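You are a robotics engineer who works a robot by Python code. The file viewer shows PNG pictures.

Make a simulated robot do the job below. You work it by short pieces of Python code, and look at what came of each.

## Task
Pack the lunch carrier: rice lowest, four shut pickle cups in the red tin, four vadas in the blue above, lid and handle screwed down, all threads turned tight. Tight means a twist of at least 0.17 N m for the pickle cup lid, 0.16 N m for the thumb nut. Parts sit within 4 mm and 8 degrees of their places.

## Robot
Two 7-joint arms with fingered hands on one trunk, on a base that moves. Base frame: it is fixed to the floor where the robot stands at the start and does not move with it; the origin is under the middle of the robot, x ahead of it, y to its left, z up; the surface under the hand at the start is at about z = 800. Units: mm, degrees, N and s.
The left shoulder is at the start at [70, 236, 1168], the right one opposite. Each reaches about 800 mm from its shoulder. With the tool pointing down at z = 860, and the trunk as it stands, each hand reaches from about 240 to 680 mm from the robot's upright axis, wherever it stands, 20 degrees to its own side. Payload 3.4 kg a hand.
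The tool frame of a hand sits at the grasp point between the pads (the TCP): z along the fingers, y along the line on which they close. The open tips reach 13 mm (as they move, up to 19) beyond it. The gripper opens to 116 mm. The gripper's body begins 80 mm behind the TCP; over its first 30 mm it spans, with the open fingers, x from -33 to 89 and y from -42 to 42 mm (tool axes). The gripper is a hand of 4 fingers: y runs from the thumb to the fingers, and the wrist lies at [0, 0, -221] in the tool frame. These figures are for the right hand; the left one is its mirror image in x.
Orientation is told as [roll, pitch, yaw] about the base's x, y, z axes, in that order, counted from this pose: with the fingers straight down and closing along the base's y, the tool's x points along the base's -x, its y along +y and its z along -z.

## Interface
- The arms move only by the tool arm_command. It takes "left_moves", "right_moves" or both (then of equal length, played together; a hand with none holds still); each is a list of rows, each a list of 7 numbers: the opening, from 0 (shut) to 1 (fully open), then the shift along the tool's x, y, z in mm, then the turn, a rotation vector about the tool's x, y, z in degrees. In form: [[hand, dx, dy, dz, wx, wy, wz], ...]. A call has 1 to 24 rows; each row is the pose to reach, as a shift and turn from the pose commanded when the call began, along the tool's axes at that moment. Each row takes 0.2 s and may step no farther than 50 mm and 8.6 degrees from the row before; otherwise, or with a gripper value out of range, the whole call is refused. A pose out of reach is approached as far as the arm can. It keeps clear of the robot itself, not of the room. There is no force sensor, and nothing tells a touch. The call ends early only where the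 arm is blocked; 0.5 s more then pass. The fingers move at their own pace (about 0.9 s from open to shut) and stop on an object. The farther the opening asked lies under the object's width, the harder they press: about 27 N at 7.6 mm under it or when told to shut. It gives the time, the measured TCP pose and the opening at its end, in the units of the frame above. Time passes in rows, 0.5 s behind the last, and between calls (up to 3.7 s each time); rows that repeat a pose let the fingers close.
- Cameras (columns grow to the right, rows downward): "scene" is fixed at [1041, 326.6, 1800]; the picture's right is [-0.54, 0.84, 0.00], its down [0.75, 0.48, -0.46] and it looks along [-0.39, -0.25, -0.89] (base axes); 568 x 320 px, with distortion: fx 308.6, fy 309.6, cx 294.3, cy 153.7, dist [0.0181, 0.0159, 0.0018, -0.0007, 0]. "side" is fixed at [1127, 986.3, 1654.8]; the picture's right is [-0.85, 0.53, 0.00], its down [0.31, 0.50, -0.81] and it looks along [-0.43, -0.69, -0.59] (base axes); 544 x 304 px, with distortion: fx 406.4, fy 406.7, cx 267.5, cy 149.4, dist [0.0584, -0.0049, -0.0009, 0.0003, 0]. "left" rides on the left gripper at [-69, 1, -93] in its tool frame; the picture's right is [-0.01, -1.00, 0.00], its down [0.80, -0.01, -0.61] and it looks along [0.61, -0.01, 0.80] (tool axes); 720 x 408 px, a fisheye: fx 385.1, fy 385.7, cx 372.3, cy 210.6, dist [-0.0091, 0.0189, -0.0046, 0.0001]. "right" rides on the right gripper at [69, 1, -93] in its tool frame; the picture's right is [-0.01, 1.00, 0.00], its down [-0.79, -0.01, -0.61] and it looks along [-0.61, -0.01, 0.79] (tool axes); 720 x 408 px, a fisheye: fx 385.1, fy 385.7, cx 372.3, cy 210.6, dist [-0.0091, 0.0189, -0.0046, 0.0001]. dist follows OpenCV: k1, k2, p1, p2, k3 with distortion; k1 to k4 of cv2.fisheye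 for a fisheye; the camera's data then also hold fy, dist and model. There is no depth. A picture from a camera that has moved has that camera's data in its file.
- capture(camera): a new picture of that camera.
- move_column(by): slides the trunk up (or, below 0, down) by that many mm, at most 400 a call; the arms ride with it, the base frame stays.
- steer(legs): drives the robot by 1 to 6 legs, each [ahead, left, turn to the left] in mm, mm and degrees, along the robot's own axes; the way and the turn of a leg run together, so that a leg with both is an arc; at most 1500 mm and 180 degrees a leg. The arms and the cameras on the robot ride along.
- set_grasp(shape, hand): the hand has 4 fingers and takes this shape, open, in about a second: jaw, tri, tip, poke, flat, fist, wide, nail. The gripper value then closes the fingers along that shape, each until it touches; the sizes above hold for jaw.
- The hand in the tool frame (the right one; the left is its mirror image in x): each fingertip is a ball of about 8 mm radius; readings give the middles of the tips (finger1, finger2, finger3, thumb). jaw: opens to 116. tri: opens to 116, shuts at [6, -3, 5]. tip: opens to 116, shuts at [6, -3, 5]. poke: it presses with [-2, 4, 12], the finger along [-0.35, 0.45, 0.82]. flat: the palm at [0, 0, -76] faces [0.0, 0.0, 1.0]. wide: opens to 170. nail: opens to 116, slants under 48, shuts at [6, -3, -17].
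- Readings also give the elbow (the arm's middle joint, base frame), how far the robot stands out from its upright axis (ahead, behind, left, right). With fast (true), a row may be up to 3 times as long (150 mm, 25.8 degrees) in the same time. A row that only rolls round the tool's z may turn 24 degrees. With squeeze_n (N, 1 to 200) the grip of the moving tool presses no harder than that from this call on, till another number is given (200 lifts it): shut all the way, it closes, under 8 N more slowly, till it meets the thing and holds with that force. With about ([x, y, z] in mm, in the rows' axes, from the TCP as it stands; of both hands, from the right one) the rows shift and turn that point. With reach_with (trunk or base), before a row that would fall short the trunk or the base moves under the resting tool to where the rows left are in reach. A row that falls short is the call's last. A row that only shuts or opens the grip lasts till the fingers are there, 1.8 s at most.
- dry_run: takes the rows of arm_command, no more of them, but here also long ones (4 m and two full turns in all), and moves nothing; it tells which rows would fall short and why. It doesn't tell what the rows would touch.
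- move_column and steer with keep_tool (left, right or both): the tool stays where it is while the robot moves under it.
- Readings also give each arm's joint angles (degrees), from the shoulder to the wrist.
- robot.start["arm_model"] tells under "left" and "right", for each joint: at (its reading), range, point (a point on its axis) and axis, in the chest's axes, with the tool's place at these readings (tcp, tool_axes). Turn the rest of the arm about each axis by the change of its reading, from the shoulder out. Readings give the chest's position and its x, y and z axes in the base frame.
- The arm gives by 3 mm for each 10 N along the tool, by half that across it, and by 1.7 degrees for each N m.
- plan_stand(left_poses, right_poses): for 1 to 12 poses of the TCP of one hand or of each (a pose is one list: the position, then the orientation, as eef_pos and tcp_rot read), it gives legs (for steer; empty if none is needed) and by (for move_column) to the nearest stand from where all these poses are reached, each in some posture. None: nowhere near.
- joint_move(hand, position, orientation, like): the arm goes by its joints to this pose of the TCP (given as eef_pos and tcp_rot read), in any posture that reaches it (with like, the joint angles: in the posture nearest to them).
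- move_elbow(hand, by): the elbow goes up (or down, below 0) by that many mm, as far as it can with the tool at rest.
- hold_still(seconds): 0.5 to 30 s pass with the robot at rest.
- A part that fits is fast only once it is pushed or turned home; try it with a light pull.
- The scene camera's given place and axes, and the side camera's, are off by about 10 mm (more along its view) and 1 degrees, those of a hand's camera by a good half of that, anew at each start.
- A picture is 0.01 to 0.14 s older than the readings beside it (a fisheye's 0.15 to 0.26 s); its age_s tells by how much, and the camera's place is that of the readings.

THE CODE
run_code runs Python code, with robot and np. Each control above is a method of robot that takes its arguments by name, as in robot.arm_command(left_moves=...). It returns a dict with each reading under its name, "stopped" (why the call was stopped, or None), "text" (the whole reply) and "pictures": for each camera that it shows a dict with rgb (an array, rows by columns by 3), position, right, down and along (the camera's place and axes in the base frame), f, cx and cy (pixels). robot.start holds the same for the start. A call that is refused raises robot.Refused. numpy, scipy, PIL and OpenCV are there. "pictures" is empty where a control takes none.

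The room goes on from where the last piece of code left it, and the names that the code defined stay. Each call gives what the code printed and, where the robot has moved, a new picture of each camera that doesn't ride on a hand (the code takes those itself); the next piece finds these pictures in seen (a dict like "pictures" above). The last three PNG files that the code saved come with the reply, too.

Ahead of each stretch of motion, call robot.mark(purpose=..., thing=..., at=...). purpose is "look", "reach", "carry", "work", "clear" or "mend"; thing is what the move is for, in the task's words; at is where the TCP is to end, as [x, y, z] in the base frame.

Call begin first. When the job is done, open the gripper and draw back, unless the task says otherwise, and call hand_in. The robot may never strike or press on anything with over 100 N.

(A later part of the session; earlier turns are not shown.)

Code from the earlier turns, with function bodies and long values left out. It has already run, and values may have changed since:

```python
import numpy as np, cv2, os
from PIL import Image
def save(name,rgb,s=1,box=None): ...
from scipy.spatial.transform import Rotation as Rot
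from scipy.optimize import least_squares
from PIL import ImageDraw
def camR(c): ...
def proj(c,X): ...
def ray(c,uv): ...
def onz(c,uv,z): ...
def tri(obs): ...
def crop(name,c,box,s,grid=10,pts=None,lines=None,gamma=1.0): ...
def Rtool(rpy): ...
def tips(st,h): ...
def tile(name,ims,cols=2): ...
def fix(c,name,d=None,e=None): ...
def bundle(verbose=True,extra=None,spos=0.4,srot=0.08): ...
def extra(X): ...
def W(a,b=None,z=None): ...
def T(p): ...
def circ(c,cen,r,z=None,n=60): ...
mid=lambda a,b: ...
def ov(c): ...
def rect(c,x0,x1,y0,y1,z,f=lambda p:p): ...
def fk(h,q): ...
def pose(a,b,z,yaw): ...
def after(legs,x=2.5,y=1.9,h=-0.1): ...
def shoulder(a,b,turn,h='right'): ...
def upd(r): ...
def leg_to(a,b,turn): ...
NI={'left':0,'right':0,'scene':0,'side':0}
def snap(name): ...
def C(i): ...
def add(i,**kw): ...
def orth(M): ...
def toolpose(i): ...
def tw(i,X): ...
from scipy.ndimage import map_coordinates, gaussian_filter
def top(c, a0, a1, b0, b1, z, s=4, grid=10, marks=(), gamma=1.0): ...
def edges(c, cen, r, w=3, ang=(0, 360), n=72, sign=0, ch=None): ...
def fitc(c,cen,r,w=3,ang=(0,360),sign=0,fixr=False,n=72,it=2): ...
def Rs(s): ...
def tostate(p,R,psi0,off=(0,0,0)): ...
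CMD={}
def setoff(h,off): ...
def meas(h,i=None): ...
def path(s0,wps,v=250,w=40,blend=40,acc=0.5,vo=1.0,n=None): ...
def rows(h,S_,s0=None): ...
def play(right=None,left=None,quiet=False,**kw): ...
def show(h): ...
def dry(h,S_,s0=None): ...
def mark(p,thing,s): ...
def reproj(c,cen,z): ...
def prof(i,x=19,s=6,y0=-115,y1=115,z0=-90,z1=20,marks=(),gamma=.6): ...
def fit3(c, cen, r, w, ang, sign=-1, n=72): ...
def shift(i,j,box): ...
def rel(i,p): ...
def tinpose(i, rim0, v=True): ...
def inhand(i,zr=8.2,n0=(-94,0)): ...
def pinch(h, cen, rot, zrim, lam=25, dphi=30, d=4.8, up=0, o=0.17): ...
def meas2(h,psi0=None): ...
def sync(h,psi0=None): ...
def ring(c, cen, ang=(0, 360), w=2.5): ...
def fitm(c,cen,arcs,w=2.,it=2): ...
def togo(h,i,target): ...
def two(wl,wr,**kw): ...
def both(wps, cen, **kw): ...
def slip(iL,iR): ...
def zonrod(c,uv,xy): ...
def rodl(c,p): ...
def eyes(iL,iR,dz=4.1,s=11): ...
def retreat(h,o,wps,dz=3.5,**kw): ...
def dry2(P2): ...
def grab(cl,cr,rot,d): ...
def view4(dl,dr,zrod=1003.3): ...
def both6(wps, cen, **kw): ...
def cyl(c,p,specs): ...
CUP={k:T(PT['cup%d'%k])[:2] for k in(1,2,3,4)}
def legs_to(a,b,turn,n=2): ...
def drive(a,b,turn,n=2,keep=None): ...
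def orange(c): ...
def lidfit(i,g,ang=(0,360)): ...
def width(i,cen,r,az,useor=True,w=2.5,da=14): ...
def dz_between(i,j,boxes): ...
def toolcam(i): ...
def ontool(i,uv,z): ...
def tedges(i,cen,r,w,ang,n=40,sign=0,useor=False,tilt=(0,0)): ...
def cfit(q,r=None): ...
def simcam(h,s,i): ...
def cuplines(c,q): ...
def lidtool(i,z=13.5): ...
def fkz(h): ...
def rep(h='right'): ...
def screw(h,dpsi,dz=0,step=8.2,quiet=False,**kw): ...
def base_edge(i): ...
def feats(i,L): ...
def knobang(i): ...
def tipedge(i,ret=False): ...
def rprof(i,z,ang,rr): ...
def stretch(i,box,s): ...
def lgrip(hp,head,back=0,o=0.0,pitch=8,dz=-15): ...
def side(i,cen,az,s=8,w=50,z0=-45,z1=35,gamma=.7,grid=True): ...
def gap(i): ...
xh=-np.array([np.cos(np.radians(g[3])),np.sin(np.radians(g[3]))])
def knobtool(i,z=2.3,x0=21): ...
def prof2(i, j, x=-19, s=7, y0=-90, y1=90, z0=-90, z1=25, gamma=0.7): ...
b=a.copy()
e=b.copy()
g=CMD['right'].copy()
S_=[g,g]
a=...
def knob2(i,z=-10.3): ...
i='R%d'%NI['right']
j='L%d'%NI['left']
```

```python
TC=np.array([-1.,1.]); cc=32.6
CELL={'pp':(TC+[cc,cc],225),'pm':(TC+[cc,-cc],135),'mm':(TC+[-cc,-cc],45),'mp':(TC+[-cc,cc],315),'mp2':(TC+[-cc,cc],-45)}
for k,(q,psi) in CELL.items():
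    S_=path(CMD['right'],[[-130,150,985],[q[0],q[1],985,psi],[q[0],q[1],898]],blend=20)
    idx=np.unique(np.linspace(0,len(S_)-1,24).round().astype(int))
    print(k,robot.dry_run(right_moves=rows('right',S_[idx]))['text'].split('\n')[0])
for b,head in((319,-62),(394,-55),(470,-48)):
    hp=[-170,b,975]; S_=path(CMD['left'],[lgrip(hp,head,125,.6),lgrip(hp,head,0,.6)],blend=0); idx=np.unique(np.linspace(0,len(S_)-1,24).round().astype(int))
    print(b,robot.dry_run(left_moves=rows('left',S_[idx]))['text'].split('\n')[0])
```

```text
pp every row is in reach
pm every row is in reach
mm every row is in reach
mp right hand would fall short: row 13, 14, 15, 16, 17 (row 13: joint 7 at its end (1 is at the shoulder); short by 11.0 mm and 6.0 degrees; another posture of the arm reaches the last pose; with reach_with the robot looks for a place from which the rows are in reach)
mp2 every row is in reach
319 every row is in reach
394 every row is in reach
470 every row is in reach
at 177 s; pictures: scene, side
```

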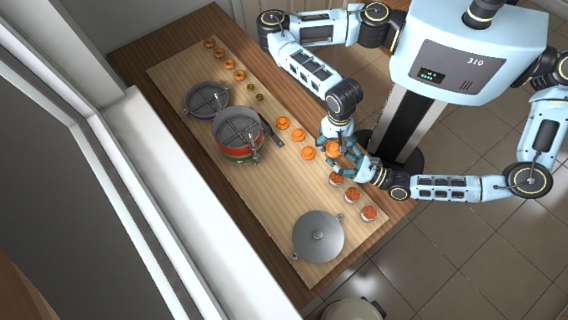

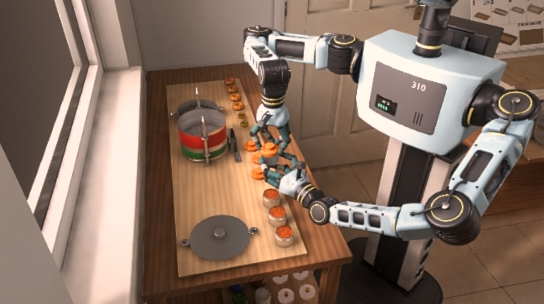

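```python
setoff('right',(18.6,0.3,10))
q,psi=CELL['pp']
gl=CMD['left'].copy(); gl[6]=.6; gr=CMD['right'].copy()
Sl=np.vstack([[gl]*4,path(gl,[lgrip([-170,319,975],-62,125,.6,dz=-17.5)],v=200)])
Sr=np.vstack([[gr]*4,path(gr,[[-70,160,1052],[q[0],q[1],1052,psi],[q[0],q[1],968]],v=220,blend=[60,22])])
print(len(Sr),Sr[:,:3].round(0).tolist())
mark('carry','pickle cup',[q[0],q[1],898])
if dry2(dict(left=Sl,right=Sr)):
    r=play(left=Sl,right=Sr); rep()
    i='R%d'%NI['right']; print(knob2(i)); save('r.png',C(i)['rgb'],2)
    top(C(i),-90,100,-90,110,927.5,s=5,marks=[(TC[0],TC[1],80),(TC[0],TC[1],77.7)]).save('t.png')
```

```text
16 [[-169.0, 277.0, 975.0], [-169.0, 277.0, 975.0], [-169.0, 277.0, 975.0], [-169.0, 277.0, 975.0], [-164.0, 271.0, 979.0], [-150.0, 254.0, 990.0], [-126.0, 226.0, 1008.0], [-101.0, 197.0, 1028.0], [-75.0, 166.0, 1043.0], [-48.0, 133.0, 1051.0], [-21.0, 100.0, 1052.0], [6.0, 66.0, 1052.0], [30.0, 35.0, 1042.0], [32.0, 34.0, 1002.0], [32.0, 34.0, 976.0], [32.0, 34.0, 968.0]]
dry every row is in reach
right R65 t 181.2 meas [ 32.22  35.96 966.64 224.95  -0.18  -0.04] err [ 0.62  2.36 -1.36 -0.05 -0.18 -0.04] w 28.8 
  q [76.5, 88.1, -71.3, 87.6, -90.9, 95.1, -105.9] elbow [-265.  -97. 1174.] chest z 1171.5 
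  tips [[19.6, 30.6, 4.5], [-18.6, 2.5, 5.3], [-19.2, -6.1, 3.9], [19.3, -29.4, 4.7]]
left L31 t 181.2 meas [-228.23  428.75  939.35  -61.87    0.13  -97.72] err [-0.12  0.45 -0.76  0.13  0.13  0.28] w 68.9 
  q [66.8, 35.4, -112.5, 91.6, -147.3, -47.4, -62.5] elbow [-547.  752. 1069.] chest z 1171.5 
  tips [[-18.4, 42.9, 4.2], [18.8, 42.9, 3.8], [18.6, -43.0, 5.4], [-17.4, -43.6, 3.8]]
  cmd [ 31.6  33.6 968.  225.    0.    0.    0. ] read [ 31.02  36.44 968.5  224.9   -0.2   -0.  ] fk [ 28.5  34.1 967.2] [270.0, -60.0]
((array([18.72,  0.95, 12.82]), 0.18), np.float64(9.93), np.float64(0.144))
at 182 s; pictures: scene, side, r.png, t.png
```

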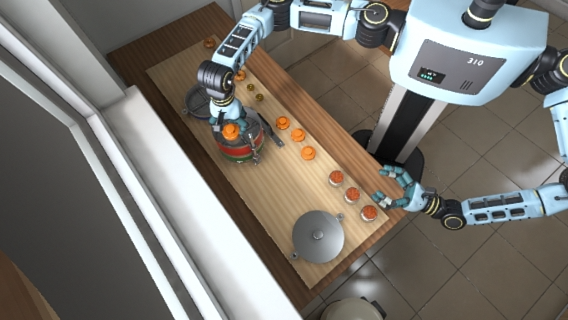

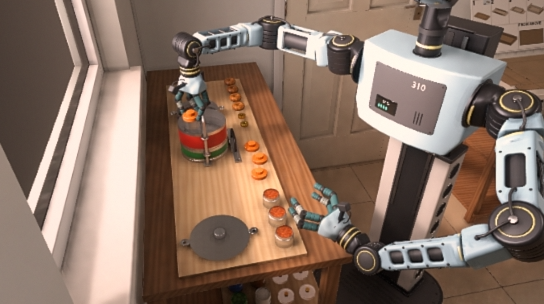

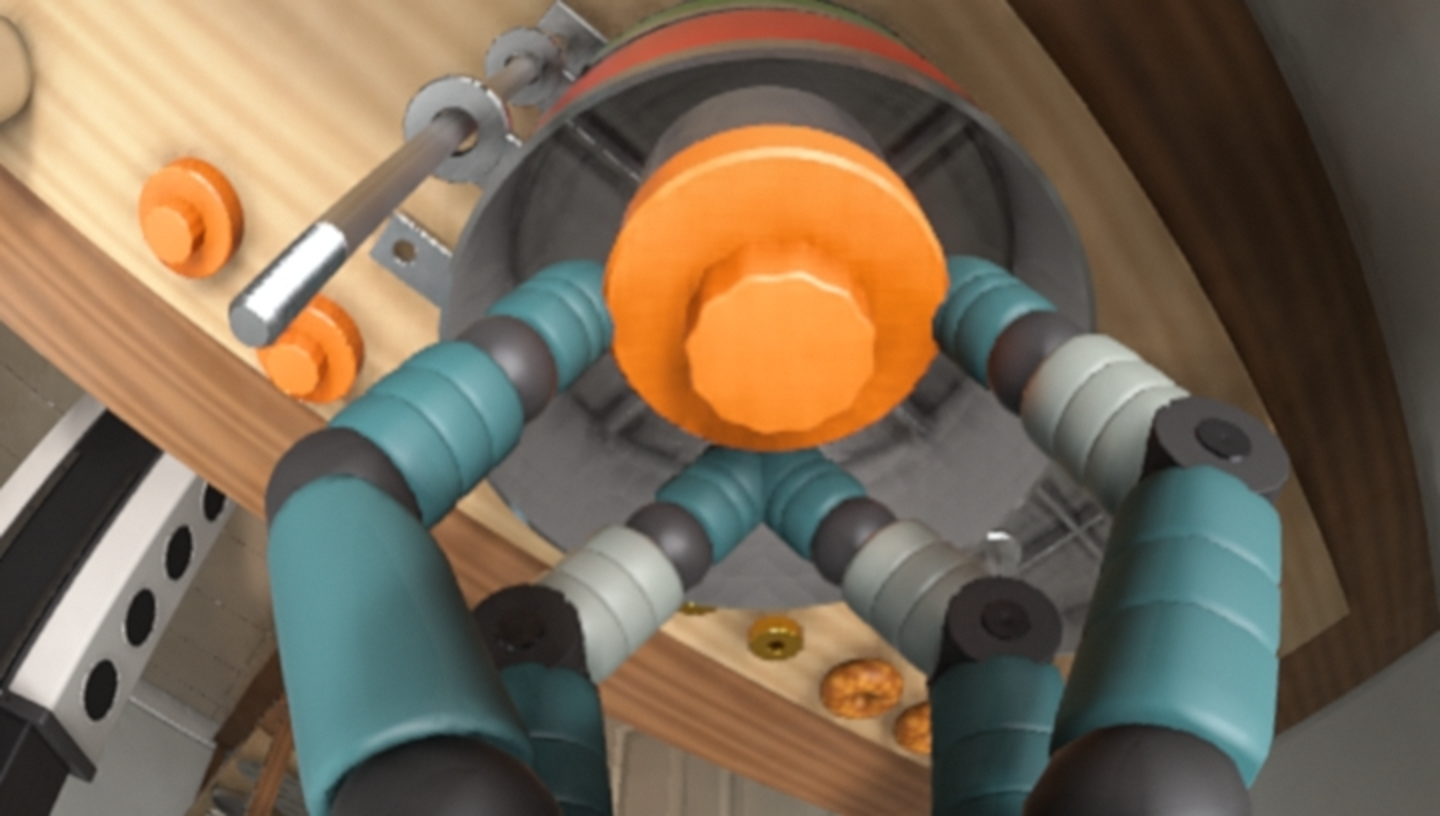

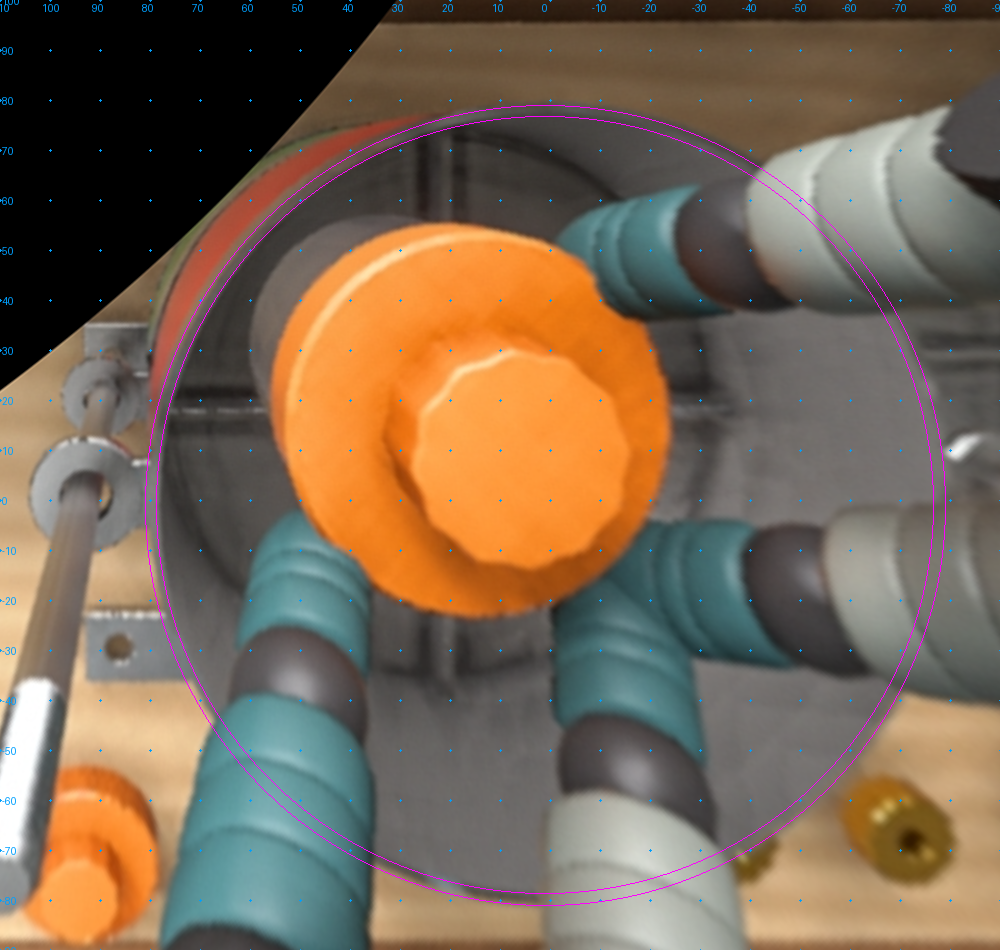

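```python
c=C('R65')
print(fitm(c,(TC[0],TC[1],927.5),[(79.6,(-20,60),0)],w=1.5), fitc(c,(TC[0],TC[1],927.5),79.7,1.5,(0,360),fixr=True,n=180))
def cuptool(i,dz=0):
    far=tedges(i,(19,.5,0.8+dz),26,2.5,(140,220),30,-1,True); nr=tedges(i,(19,.5,12.5+dz),26,2.5,(-45,45),30,-1,True); sd=np.vstack([tedges(i,(19,.5,.8+dz),26,2,a,10,-1,True) for a in[(60,75),(-75,-60)]])
    q=np.vstack([ontool(i,np.vstack([far,sd]),.8+dz),ontool(i,nr,12.5+dz)])
    ft=ontool(i,tedges(i,(19,.5,43+dz),24.3,2.5,(-40,40),40,0),43+dz)
    return cfit(q),cfit(ft,24.3)
print(cuptool('R65'),cuptool('R64'))
tile('t.png',[top(c,-90,90,-90,90,877,s=4,marks=[(TC[0],TC[1],77.7)],gamma=.6),top(c,-90,90,-90,90,865,s=4,marks=[(TC[0],TC[1],77.7)],gamma=.6)])
```

```text
(array([ -0.05,   0.51, 928.29]), 0.06, 33) (array([ -0.74,   0.54, 927.5 ]), np.float64(79.7), 0.45, 120)
((array([18.98,  0.84, 26.23]), 0.11), (array([19.66,  0.47, 24.3 ]), 0.05)) ((array([18.38,  0.12, 26.1 ]), 0.2), (array([19.12, -1.36, 24.3 ]), 0.2))
at 182 s; pictures: t.png
```

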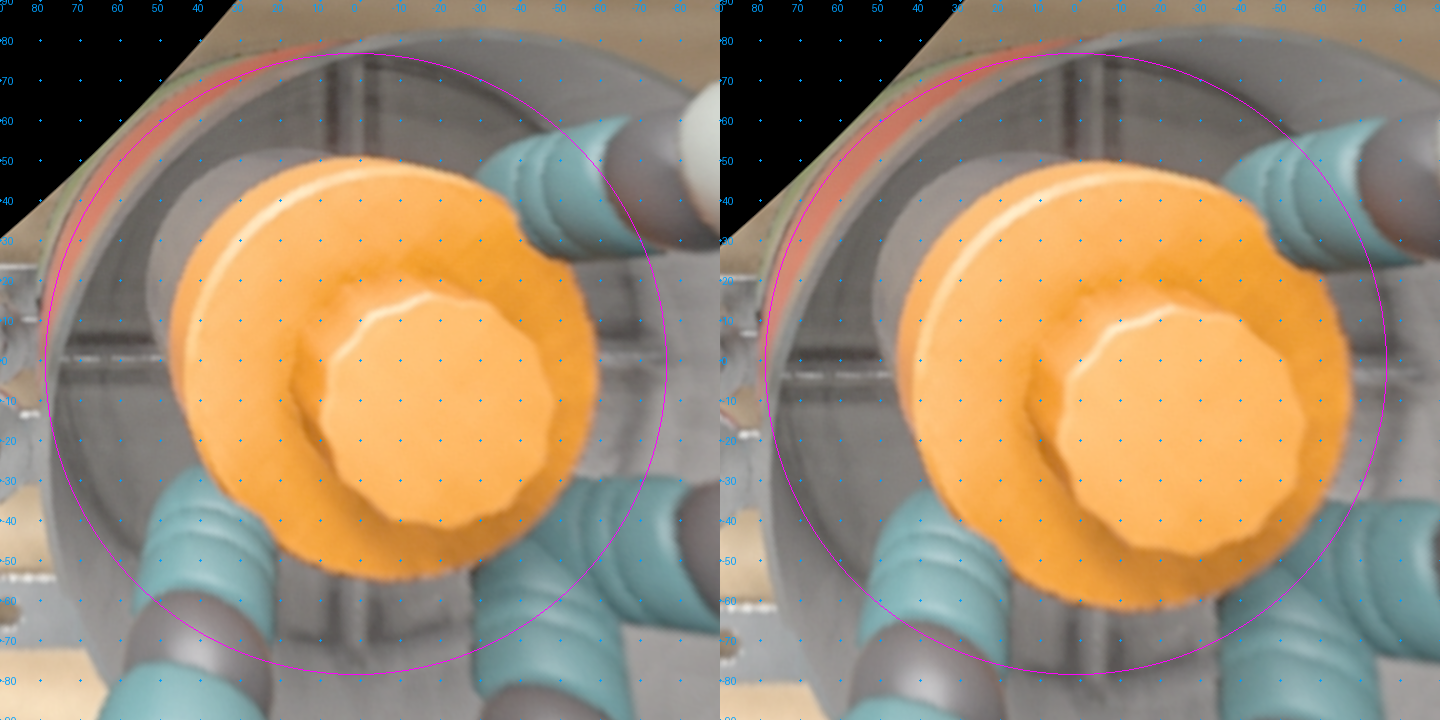

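```python
setoff('right',(19.2,0.7,10)); TC=np.array([-0.2,0.7]); cc=32.4
tg=togo('right','R65',[TC[0]+cc,TC[1]+cc,896,225,0,0,0]); tg[3:6]=[225,0,0]; print(tg)
r=play(right=path(CMD['right'],[[tg[0],tg[1],945],tg],v=110,blend=10,acc=.5)); rep()
i='R%d'%NI['right']; print(cuptool(i),knob2(i)); save('r.png',C(i)['rgb'],2)
print(fitc(C(i),(TC[0],TC[1],927.5),79.7,1.5,(0,360),fixr=True,n=180))
```

```text
[ 31.58  30.74 897.36 225.     0.     0.     0.  ]
right R66 t 186.2 meas [ 32.01  32.95 900.27 224.88  -0.11   0.27] err [ 0.43  2.21  2.91 -0.12 -0.11  0.27] w 28.3 
  q [69.3, 88.3, -75.7, 87.1, -90.4, 83.2, -106.4] elbow [-264.  -97. 1165.] chest z 1172.5 
  tips [[19.8, 29.6, 4.3], [-18.6, 2.5, 5.3], [-19.2, -6.1, 3.9], [19.3, -29.4, 4.7]]
  cmd [ 31.58  30.74 897.36 225.     0.     0.     0.  ] read [ 31.05  32.79 899.1  224.9   -0.2    0.3 ] fk [ 29.5  31.3 901.3] [270.0, -60.0]
((array([17.9 ,  0.87, 26.46]), 0.15), (array([17.49, -0.88, 24.3 ]), 0.82)) ((array([18.08,  0.93, 12.99]), 0.19), np.float64(9.72), np.float64(0.151))
(array([ -0.5 ,   0.38, 927.5 ]), np.float64(79.7), 0.37, 125)
at 186 s; pictures: scene, side, r.png
```

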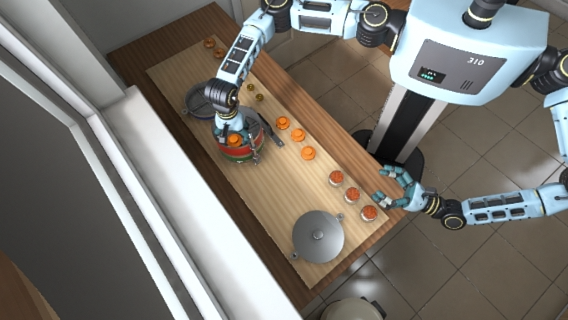

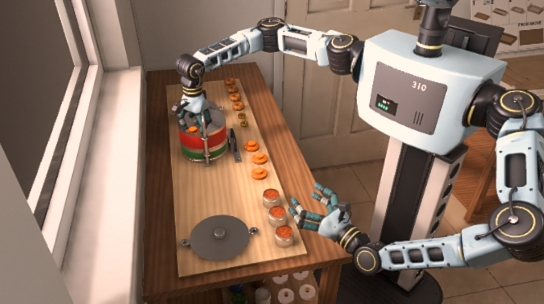

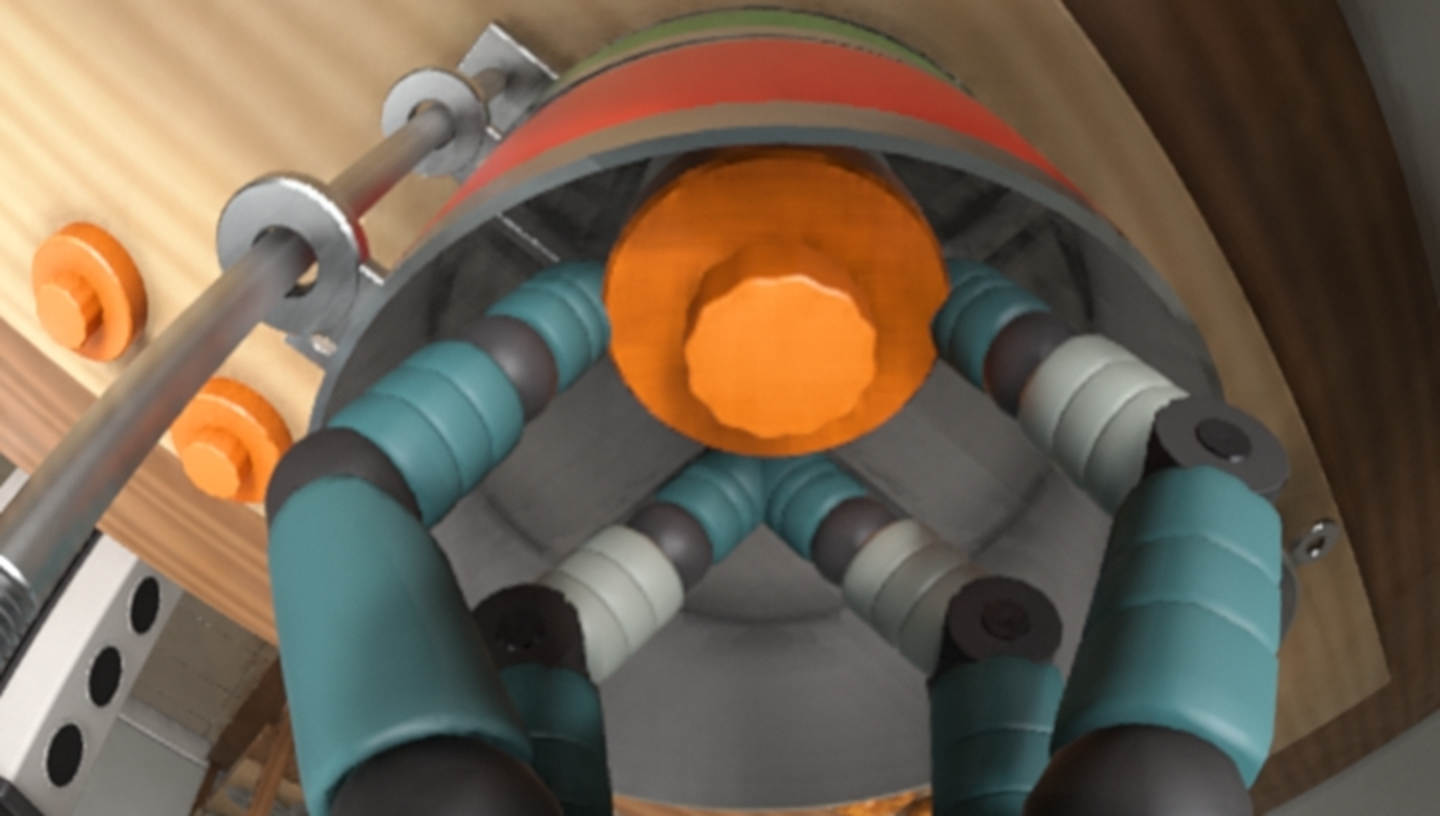

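```python
g=CMD['right'].copy(); g[2]+=3; g[6]=.31
setoff('right',(19,0,10))
l2=np.array([-163.3,28.0])
hov=[l2[0]-.5,l2[1]-1.5,850,225,0,0,.335]
S_=np.vstack([[g]*4,path(g,[[None,None,962],[-120,20,962],hov],v=220,blend=[14,45])])
print(S_[:,:3].round(0).tolist())
mark('clear','pickle cup',[g[0],g[1],960])
r=play(right=S_[:7],quiet=True) if False else None
mark('reach','pickle cup lid',[l2[0],l2[1],815])
r=play(right=S_); rep()
i='R%d'%NI['right']; save('r.png',C(i)['rgb'],2)
def lidpos(i,g,ztop=823.):
    c=C(i); k=fitc(c,(g[0],g[1],ztop+11),12.7,3.5,n=120,it=3); cp=T(np.array(c['position'])); az=np.degrees(np.arctan2(cp[1]-g[1],cp[0]-g[0]))
    cen=k[0].copy(); cen[2]=ztop; f=fitc(orange(c),cen,25.6,1.8,(az+80,az+280),sign=-1,n=120)
    return k,f
print(lidpos(i,l2))
```

```text
[[32.0, 31.0, 900.0], [32.0, 31.0, 900.0], [32.0, 31.0, 900.0], [32.0, 31.0, 900.0], [32.0, 31.0, 909.0], [32.0, 31.0, 934.0], [14.0, 30.0, 962.0], [-28.0, 26.0, 962.0], [-71.0, 23.0, 962.0], [-112.0, 21.0, 952.0], [-137.0, 23.0, 918.0], [-152.0, 25.0, 881.0], [-161.0, 26.0, 858.0], [-164.0, 26.0, 850.0]]
right R67 t 189.5 meas [-162.33   27.09  851.48  225.06   -0.16   -0.09] err [ 1.47  0.59  1.48  0.06 -0.16 -0.09] w 55.9 
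  q [69.0, 120.7, -95.2, 132.5, -98.5, 65.5, -92.1] elbow [-404. -152. 1210.] chest z 1172.4 
  tips [[18.6, 35.4, 5.6], [-19.3, 36.1, 4.5], [-19.1, -35.9, 4.9], [18.9, -36.5, 5.2]]
  cmd [-163.8    26.5   850.    225.      0.      0.      0.34] read [-165.79   26.91  850.6   224.9    -0.2    -0.  ] fk [-166.1   26.6  851. ] [260.0, -80.0]
((array([-162.4 ,   28.25,  834.  ]), np.float64(12.68), 0.16, 120), (array([-162.58,   28.2 ,  823.  ]), np.float64(25.71), 0.01, 120))
at 189 s; pictures: scene, side, r.png
```

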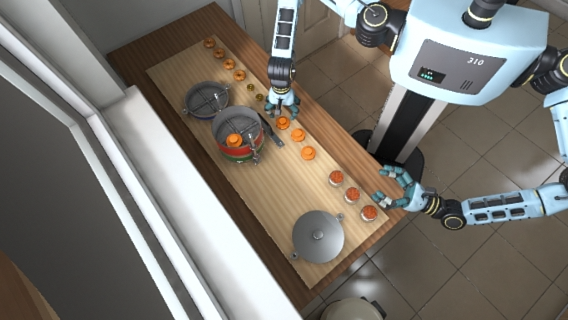

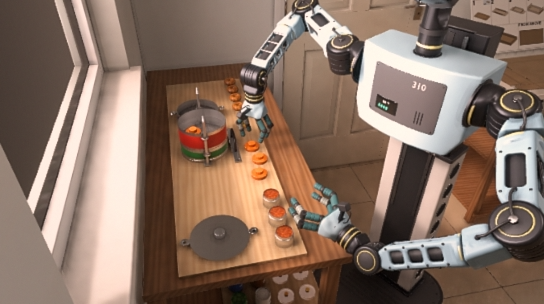

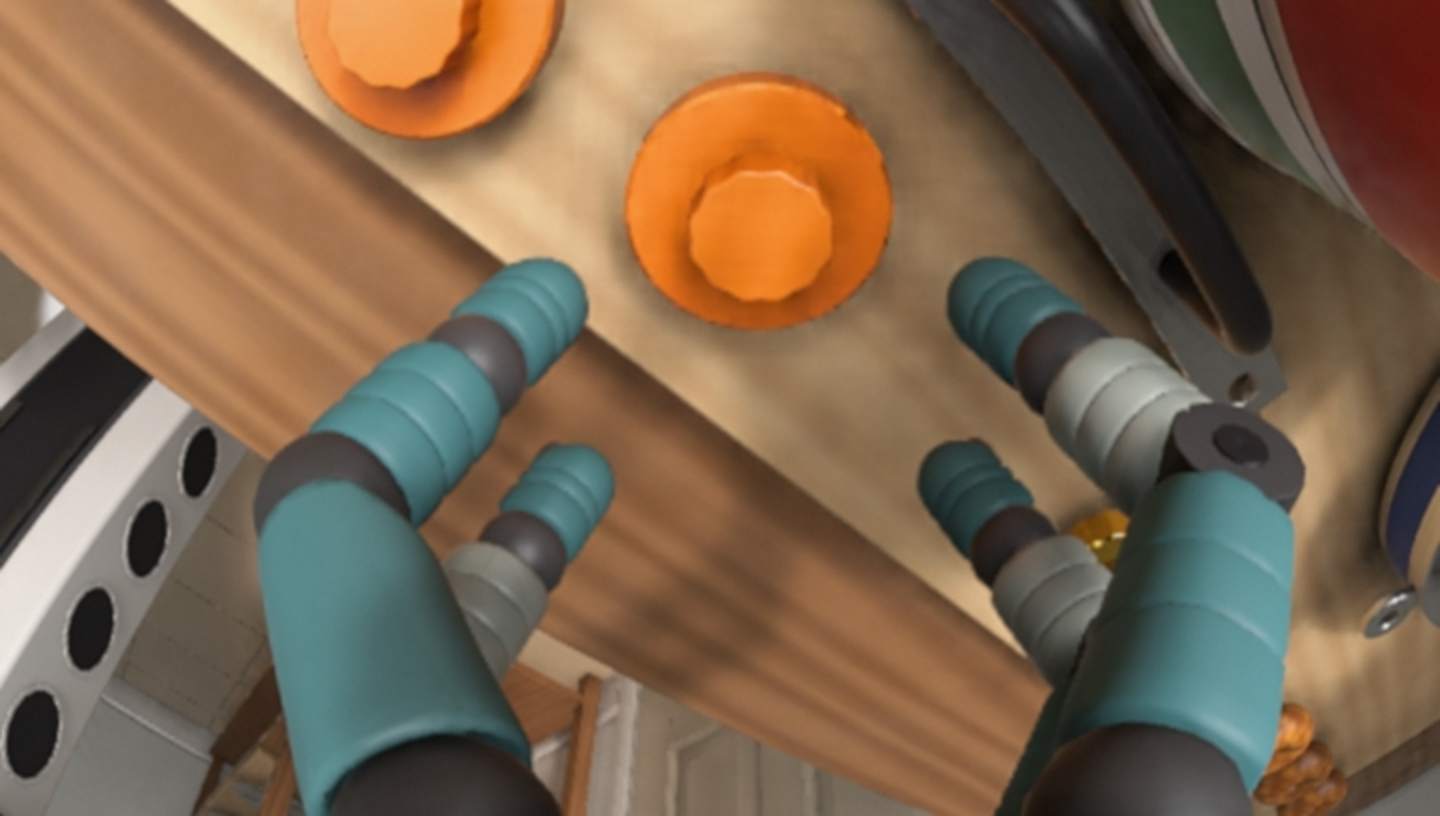

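```python
def pick_lid(i,p,ztop,psi):
    tg=togo('right',i,[p[0],p[1],ztop-7.8,psi,0,0,.35]); tg[3:6]=[psi,0,0]; print(tg)
    S_=path(CMD['right'],[[tg[0],tg[1],tg[2]+18,psi,0,0,.355],tg],v=90,blend=8,acc=.4); e=S_[-1].copy(); e[6]=0
    r=play(right=np.vstack([S_,e,e,e,e])); rep(); i='R%d'%NI['right']; print(cuptool(i,1.5),knob2(i,-9)); save('r.png',C(i)['rgb'],2); return i
i=pick_lid('R67',(-162.45,28.25),823,225)
```

```text
[-163.92   27.66  813.72  225.      0.      0.      0.35]
right R68 t 192.2 meas [-163.57   32.05  816.44  225.1     0.45    0.09] err [0.35 4.39 2.71 0.1  0.45 0.09] w 45.9 
  q [66.4, 116.1, -99.7, 129.2, -102.0, 59.5, -90.1] elbow [-382. -149. 1205.] chest z 1172.7 
  tips [[18.6, 35.4, 5.6], [-19.1, 31.5, 4.9], [-19.6, -29.9, 4.9], [18.6, -30.7, 4.7]]
  cmd [-163.92   27.66  813.72  225.      0.      0.      0.  ] read [-165.8    32.14  816.27  225.1     0.3     0.2 ] fk [-167.4   29.8  817. ] [260.0, -80.0]
((array([18.43,  1.76, 25.53]), 0.1), (array([17.89,  1.17, 24.3 ]), 0.8)) ((array([18.71,  1.73, 12.63]), 0.19), np.float64(14.36), np.float64(0.147))
at 192 s; pictures: scene, side, r.png
```

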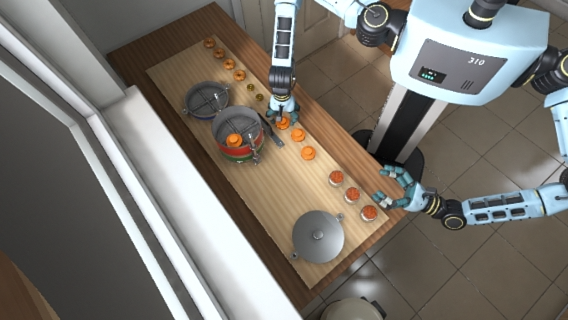

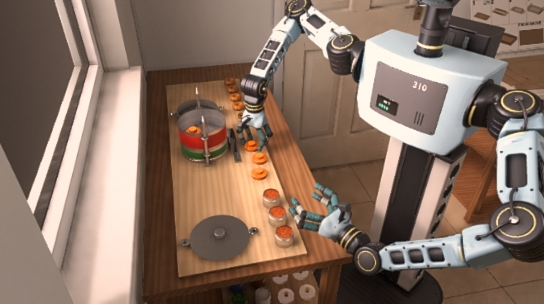

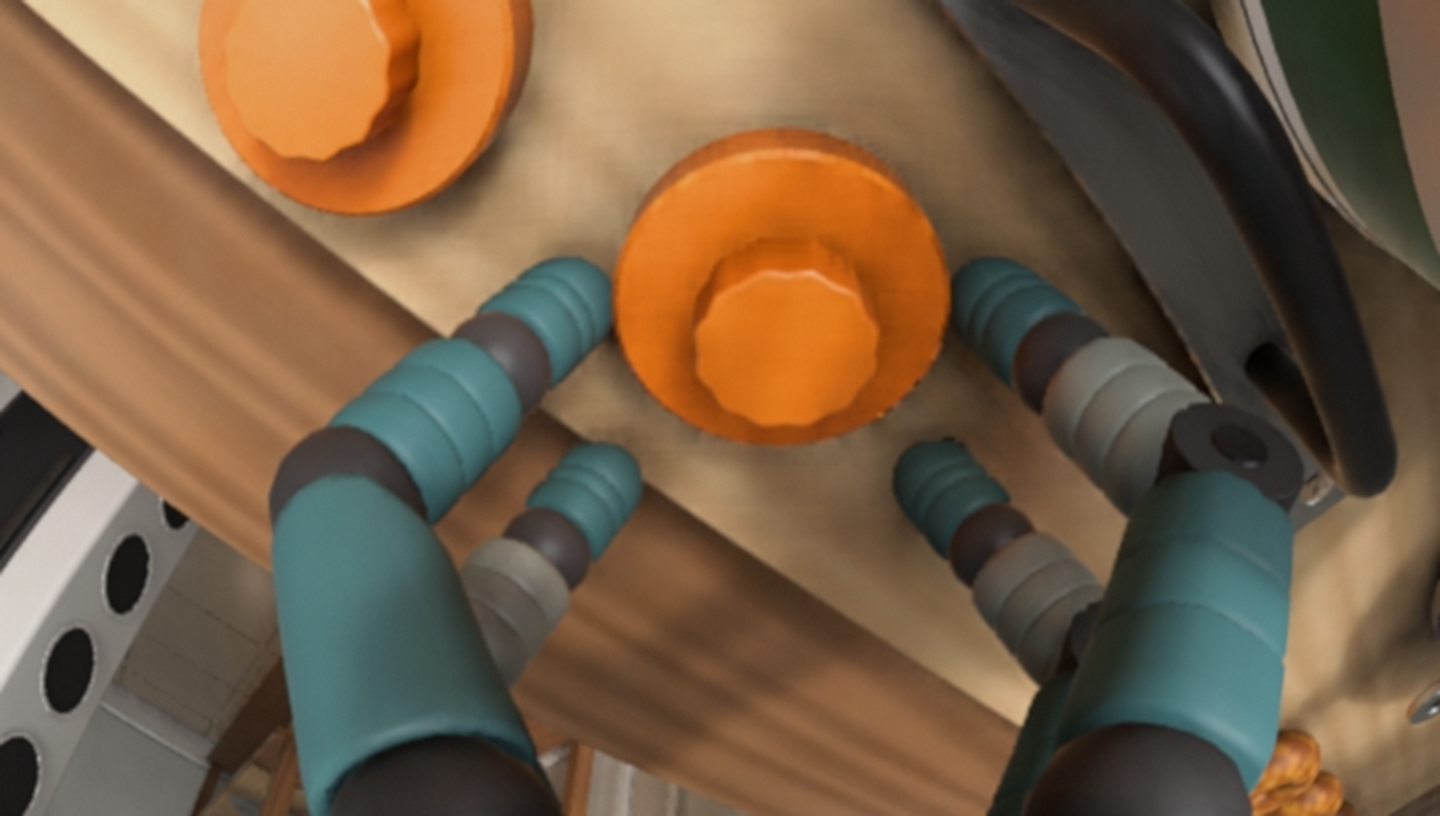

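```python
g=CMD['right'].copy(); g[2]+=2.6
r=play(right=[g]*5); rep(); i='R%d'%NI['right']; print(cuptool(i,1.5),knob2(i,-9)); save('r.png',C(i)['rgb'],2)
```

```text
right R69 t 193.9 meas [-163.06   30.72  815.84  224.96    0.18   -0.04] err [ 0.86  3.06 -0.48 -0.04  0.18 -0.04] w 40.4 
  q [66.4, 116.2, -99.5, 129.5, -102.3, 59.8, -89.6] elbow [-382. -148. 1207.] chest z 1173.1 
  tips [[19.3, 38.0, 4.9], [-19.1, 31.5, 4.9], [-18.9, -11.9, 5.2], [18.3, -29.6, 4.3]]
  cmd [-163.92   27.66  816.32  225.      0.      0.      0.  ] read [-164.23   30.02  816.6   224.9     0.1     0.  ] fk [-167.7   29.2  817.9] [260.0, -80.0]
((array([18.31,  3.05, 25.52]), 0.13), (array([18.38,  1.55, 24.3 ]), 0.74)) ((array([19.9 ,  0.66, 12.6 ]), 0.45), np.float64(-10.79), np.float64(0.04))
at 194 s; pictures: scene, side, r.png
```

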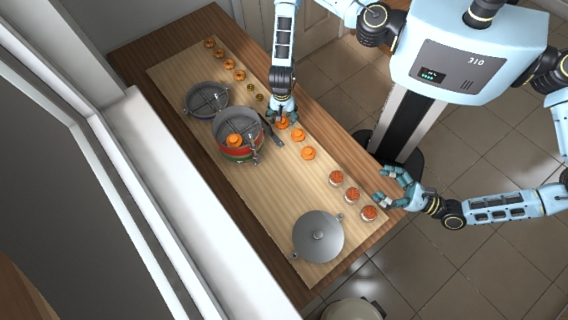

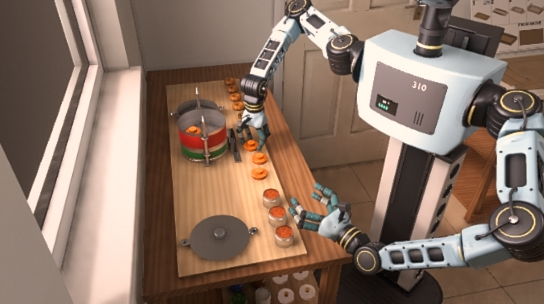

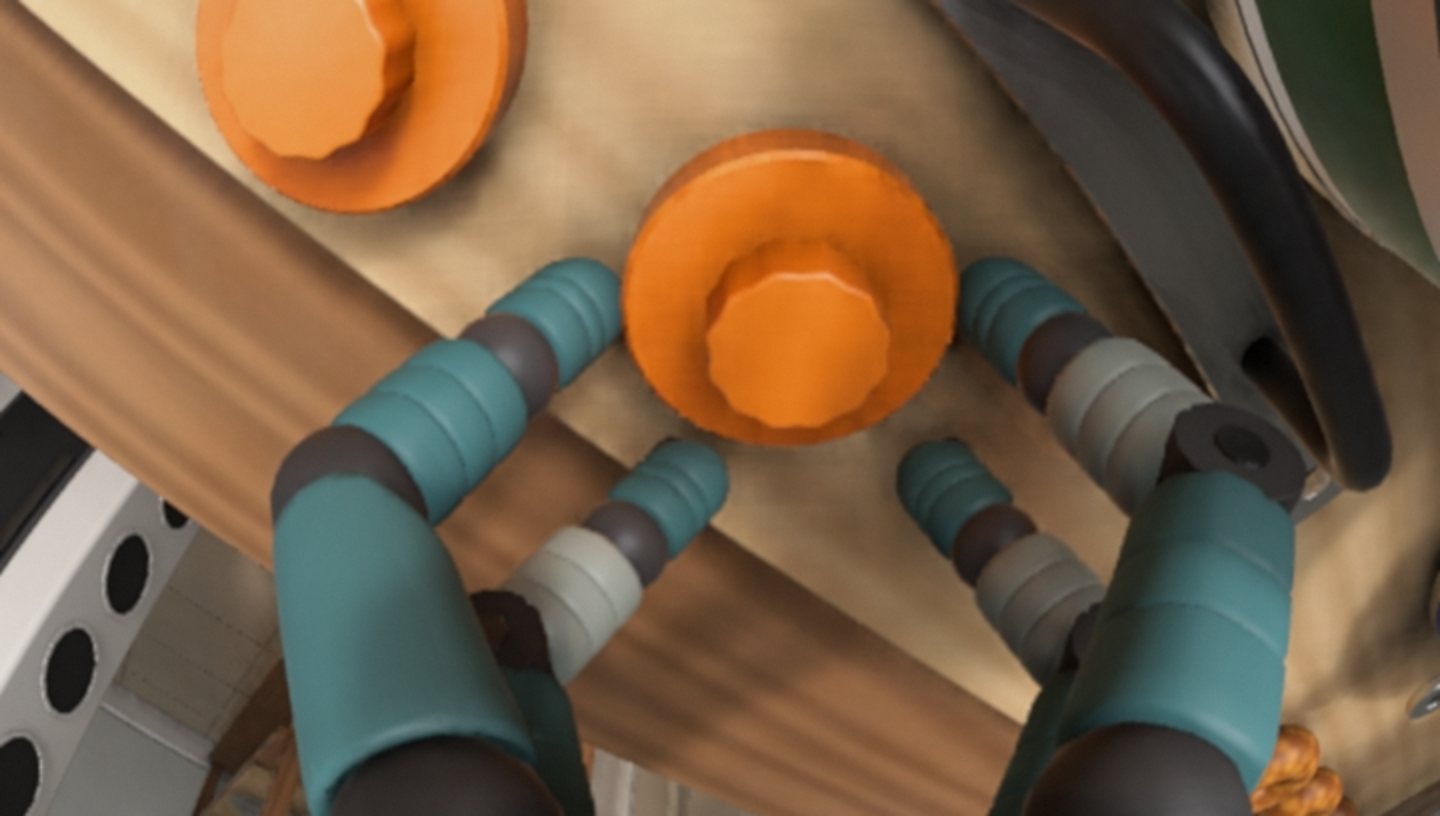

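```python
cu=np.array(CUP[2]); g=CMD['right'].copy(); a=g.copy(); a[2]+=2; b=g.copy(); b[2]+=5
tg=[cu[0]-10,cu[1]-52,874,336,0,0,0]
S_=np.vstack([a,b,path(b,[[None,None,850],[-174,110,880,258],tg],v=200,blend=22)])
mark('carry','pickle cup lid',[cu[0],cu[1],846])
if dry2(dict(right=S_)):
    r=play(right=S_); rep(); i='R%d'%NI['right']; print(cuptool(i,1.5),knob2(i,-9)); c=C(i)
    f=fitc(c,(cu[0],cu[1],851),21.7,2,sign=1,n=120); print(f)
    crop('r.png',c,(240,0,620,260),4,lines=[circ(c,W(f[0]),f[1])],grid=0)
```

```text
dry every row is in reach
right R70 t 198.7 meas [-174.07  268.58  874.77  336.01   -0.29   -0.2 ] err [-0.49  1.42  0.77  0.01 -0.29 -0.2 ] w 32.8 
  q [73.1, 70.6, -84.8, 126.7, -101.3, 84.4, -160.0] elbow [-211.  -40. 1140.] chest z 1170.9 
  tips [[18.5, 34.5, 4.4], [-19.2, 16.6, 2.2], [-19.3, 9.6, -3.9], [18.8, -25.9, 3.0]]
  cmd [-173.58  267.16  874.    336.      0.      0.      0.  ] read [-174.43  267.92  873.27  336.1    -0.3    -0.1 ] fk [-176.5  266.   874.5] [330.0, -10.0]
((array([17.98,  3.4 , 25.43]), 0.21), (array([19.96, -1.28, 24.3 ]), 0.53)) ((array([19.54,  0.06, 12.63]), 0.5), np.float64(8.12), np.float64(0.062))
(array([-163.54,  319.14,  851.  ]), np.float64(21.91), 0.1, 96)
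at 199 s; pictures: scene, side, r.png
```

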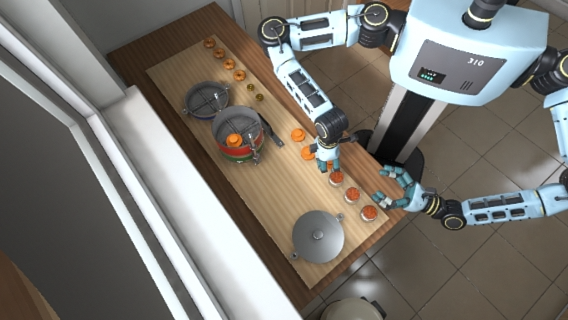

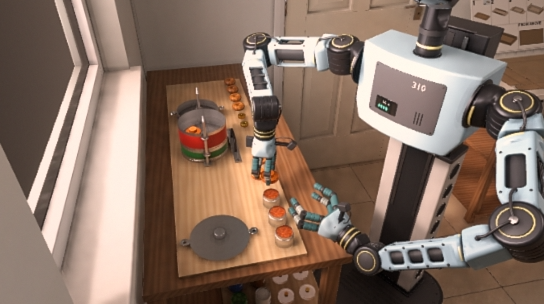

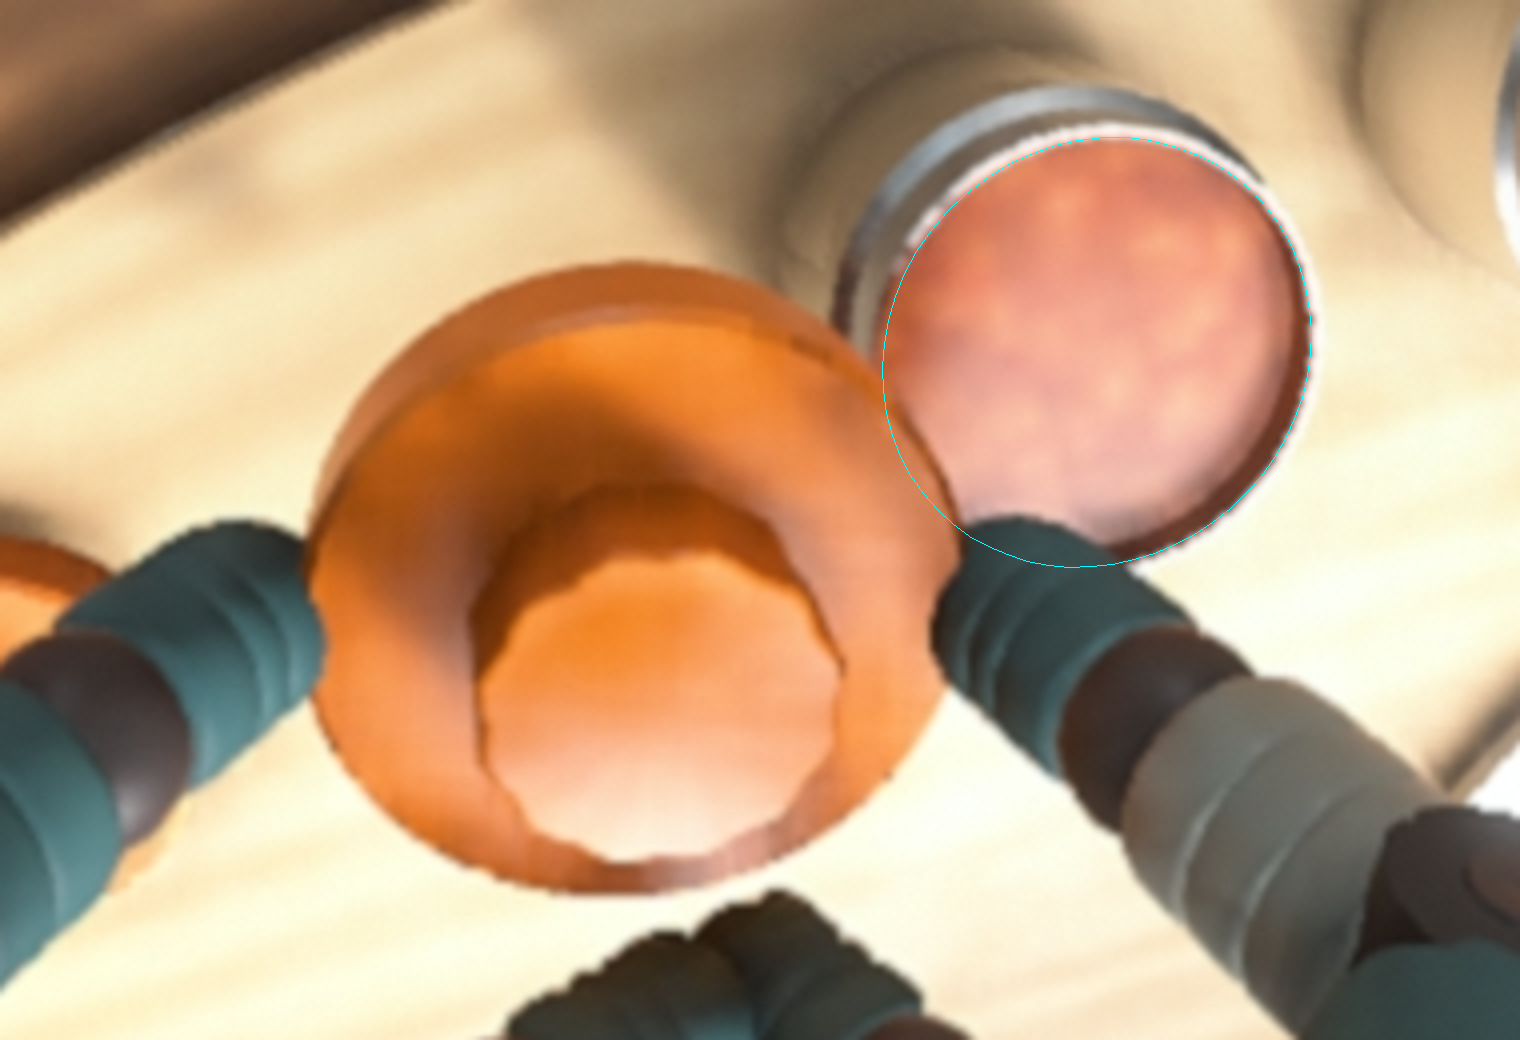

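```python
def lidpose(i,x0,foot=None,show_=None):
    # x: centre of the lid's top in the tool frame, tilt about tool x and y (deg); scale from the known radii
    c,p,R=toolcam(i); o=R.T@(np.array(c['position'])-p); ko=orange(c); x=np.array(x0,float)
    arcs=[(25.7,0.7,(118,242),-1,1),(25.8,11.8,(-52,52),-1,1),(12.7,-10.7,(0,355),0,0)]
    if foot: arcs.append((24.3,foot,(-38,38),0,0))
    def frame(x): return Rot.from_rotvec([x[3],x[4],0],degrees=True).as_matrix()
    for w in(3,2,1.2):
        E=[]
        for r_,dz,ang,sg,uo in arcs:
            n=70 if r_<20 else 40; t=np.radians(np.linspace(*ang,n)); rr=np.arange(r_-w,r_+w+.01,.05)
            Pn=np.stack([np.outer(np.cos(t),rr),np.outer(np.sin(t),rr),np.full((n,len(rr)),dz)],-1).reshape(-1,3)@frame(x).T+x[:3]
            uv=proj(c,p+Pn@R.T); img=(ko if uo else c)['rgb']/255.
            V=np.stack([map_coordinates(gaussian_filter(img[...,j],.6),[uv[:,1],uv[:,0]],order=3,mode='nearest') for j in range(3)],-1).reshape(n,len(rr),3)
            G=np.gradient(V,axis=1); g=np.linalg.norm(G,axis=2) if sg==0 else sg*G.sum(2); kk=g.argmax(1); uv=uv.reshape(n,-1,2)[np.arange(n),kk][(kk>1)&(kk<len(rr)-2)]
            E.append((ray(c,uv)@R,r_,dz,uv))
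        def f(x):
            M=frame(x); oo=(o-x[:3])@M; out=[]
            for d,r_,dz,_ in E:
                dd=d@M; q=oo+dd*((dz-oo[2])/dd[:,2])[:,None]; out.append(np.linalg.norm(q[:,:2],axis=1)-r_)
            return np.concatenate(out)
        s=least_squares(f,x,loss='cauchy',f_scale=.25); x=s.x
    if show_: crop(show_,c,(280,30,500,240),5,grid=0,pts=np.vstack([e[3][::2] for e in E]))
    return x.round(2),round(float(np.median(abs(s.fun))),2)
print(lidpose('R50',[20,0,13,0,0])); print(lidpose('R65',[19,1,0,0,0])); print(lidpose('R68',[18.4,1.7,2.5,0,0])); print(lidpose('R70',[18,4,3,0,0],show_='r.png'))
j=snap('left'); save('l.png',C(j)['rgb'],5,(250,60,500,260))
```

```text
(array([19.79,  0.08, 12.76,  0.17, -0.33]), 0.1)
(array([20.  ,  0.8 , -1.67,  0.32, -0.16]), 0.1)
(array([18.03,  1.8 ,  2.57, -0.15, -0.76]), 0.14)
(array([17.46,  4.55,  2.28,  3.09,  0.59]), 0.14)
at 199 s; pictures: r.png, l.png
```

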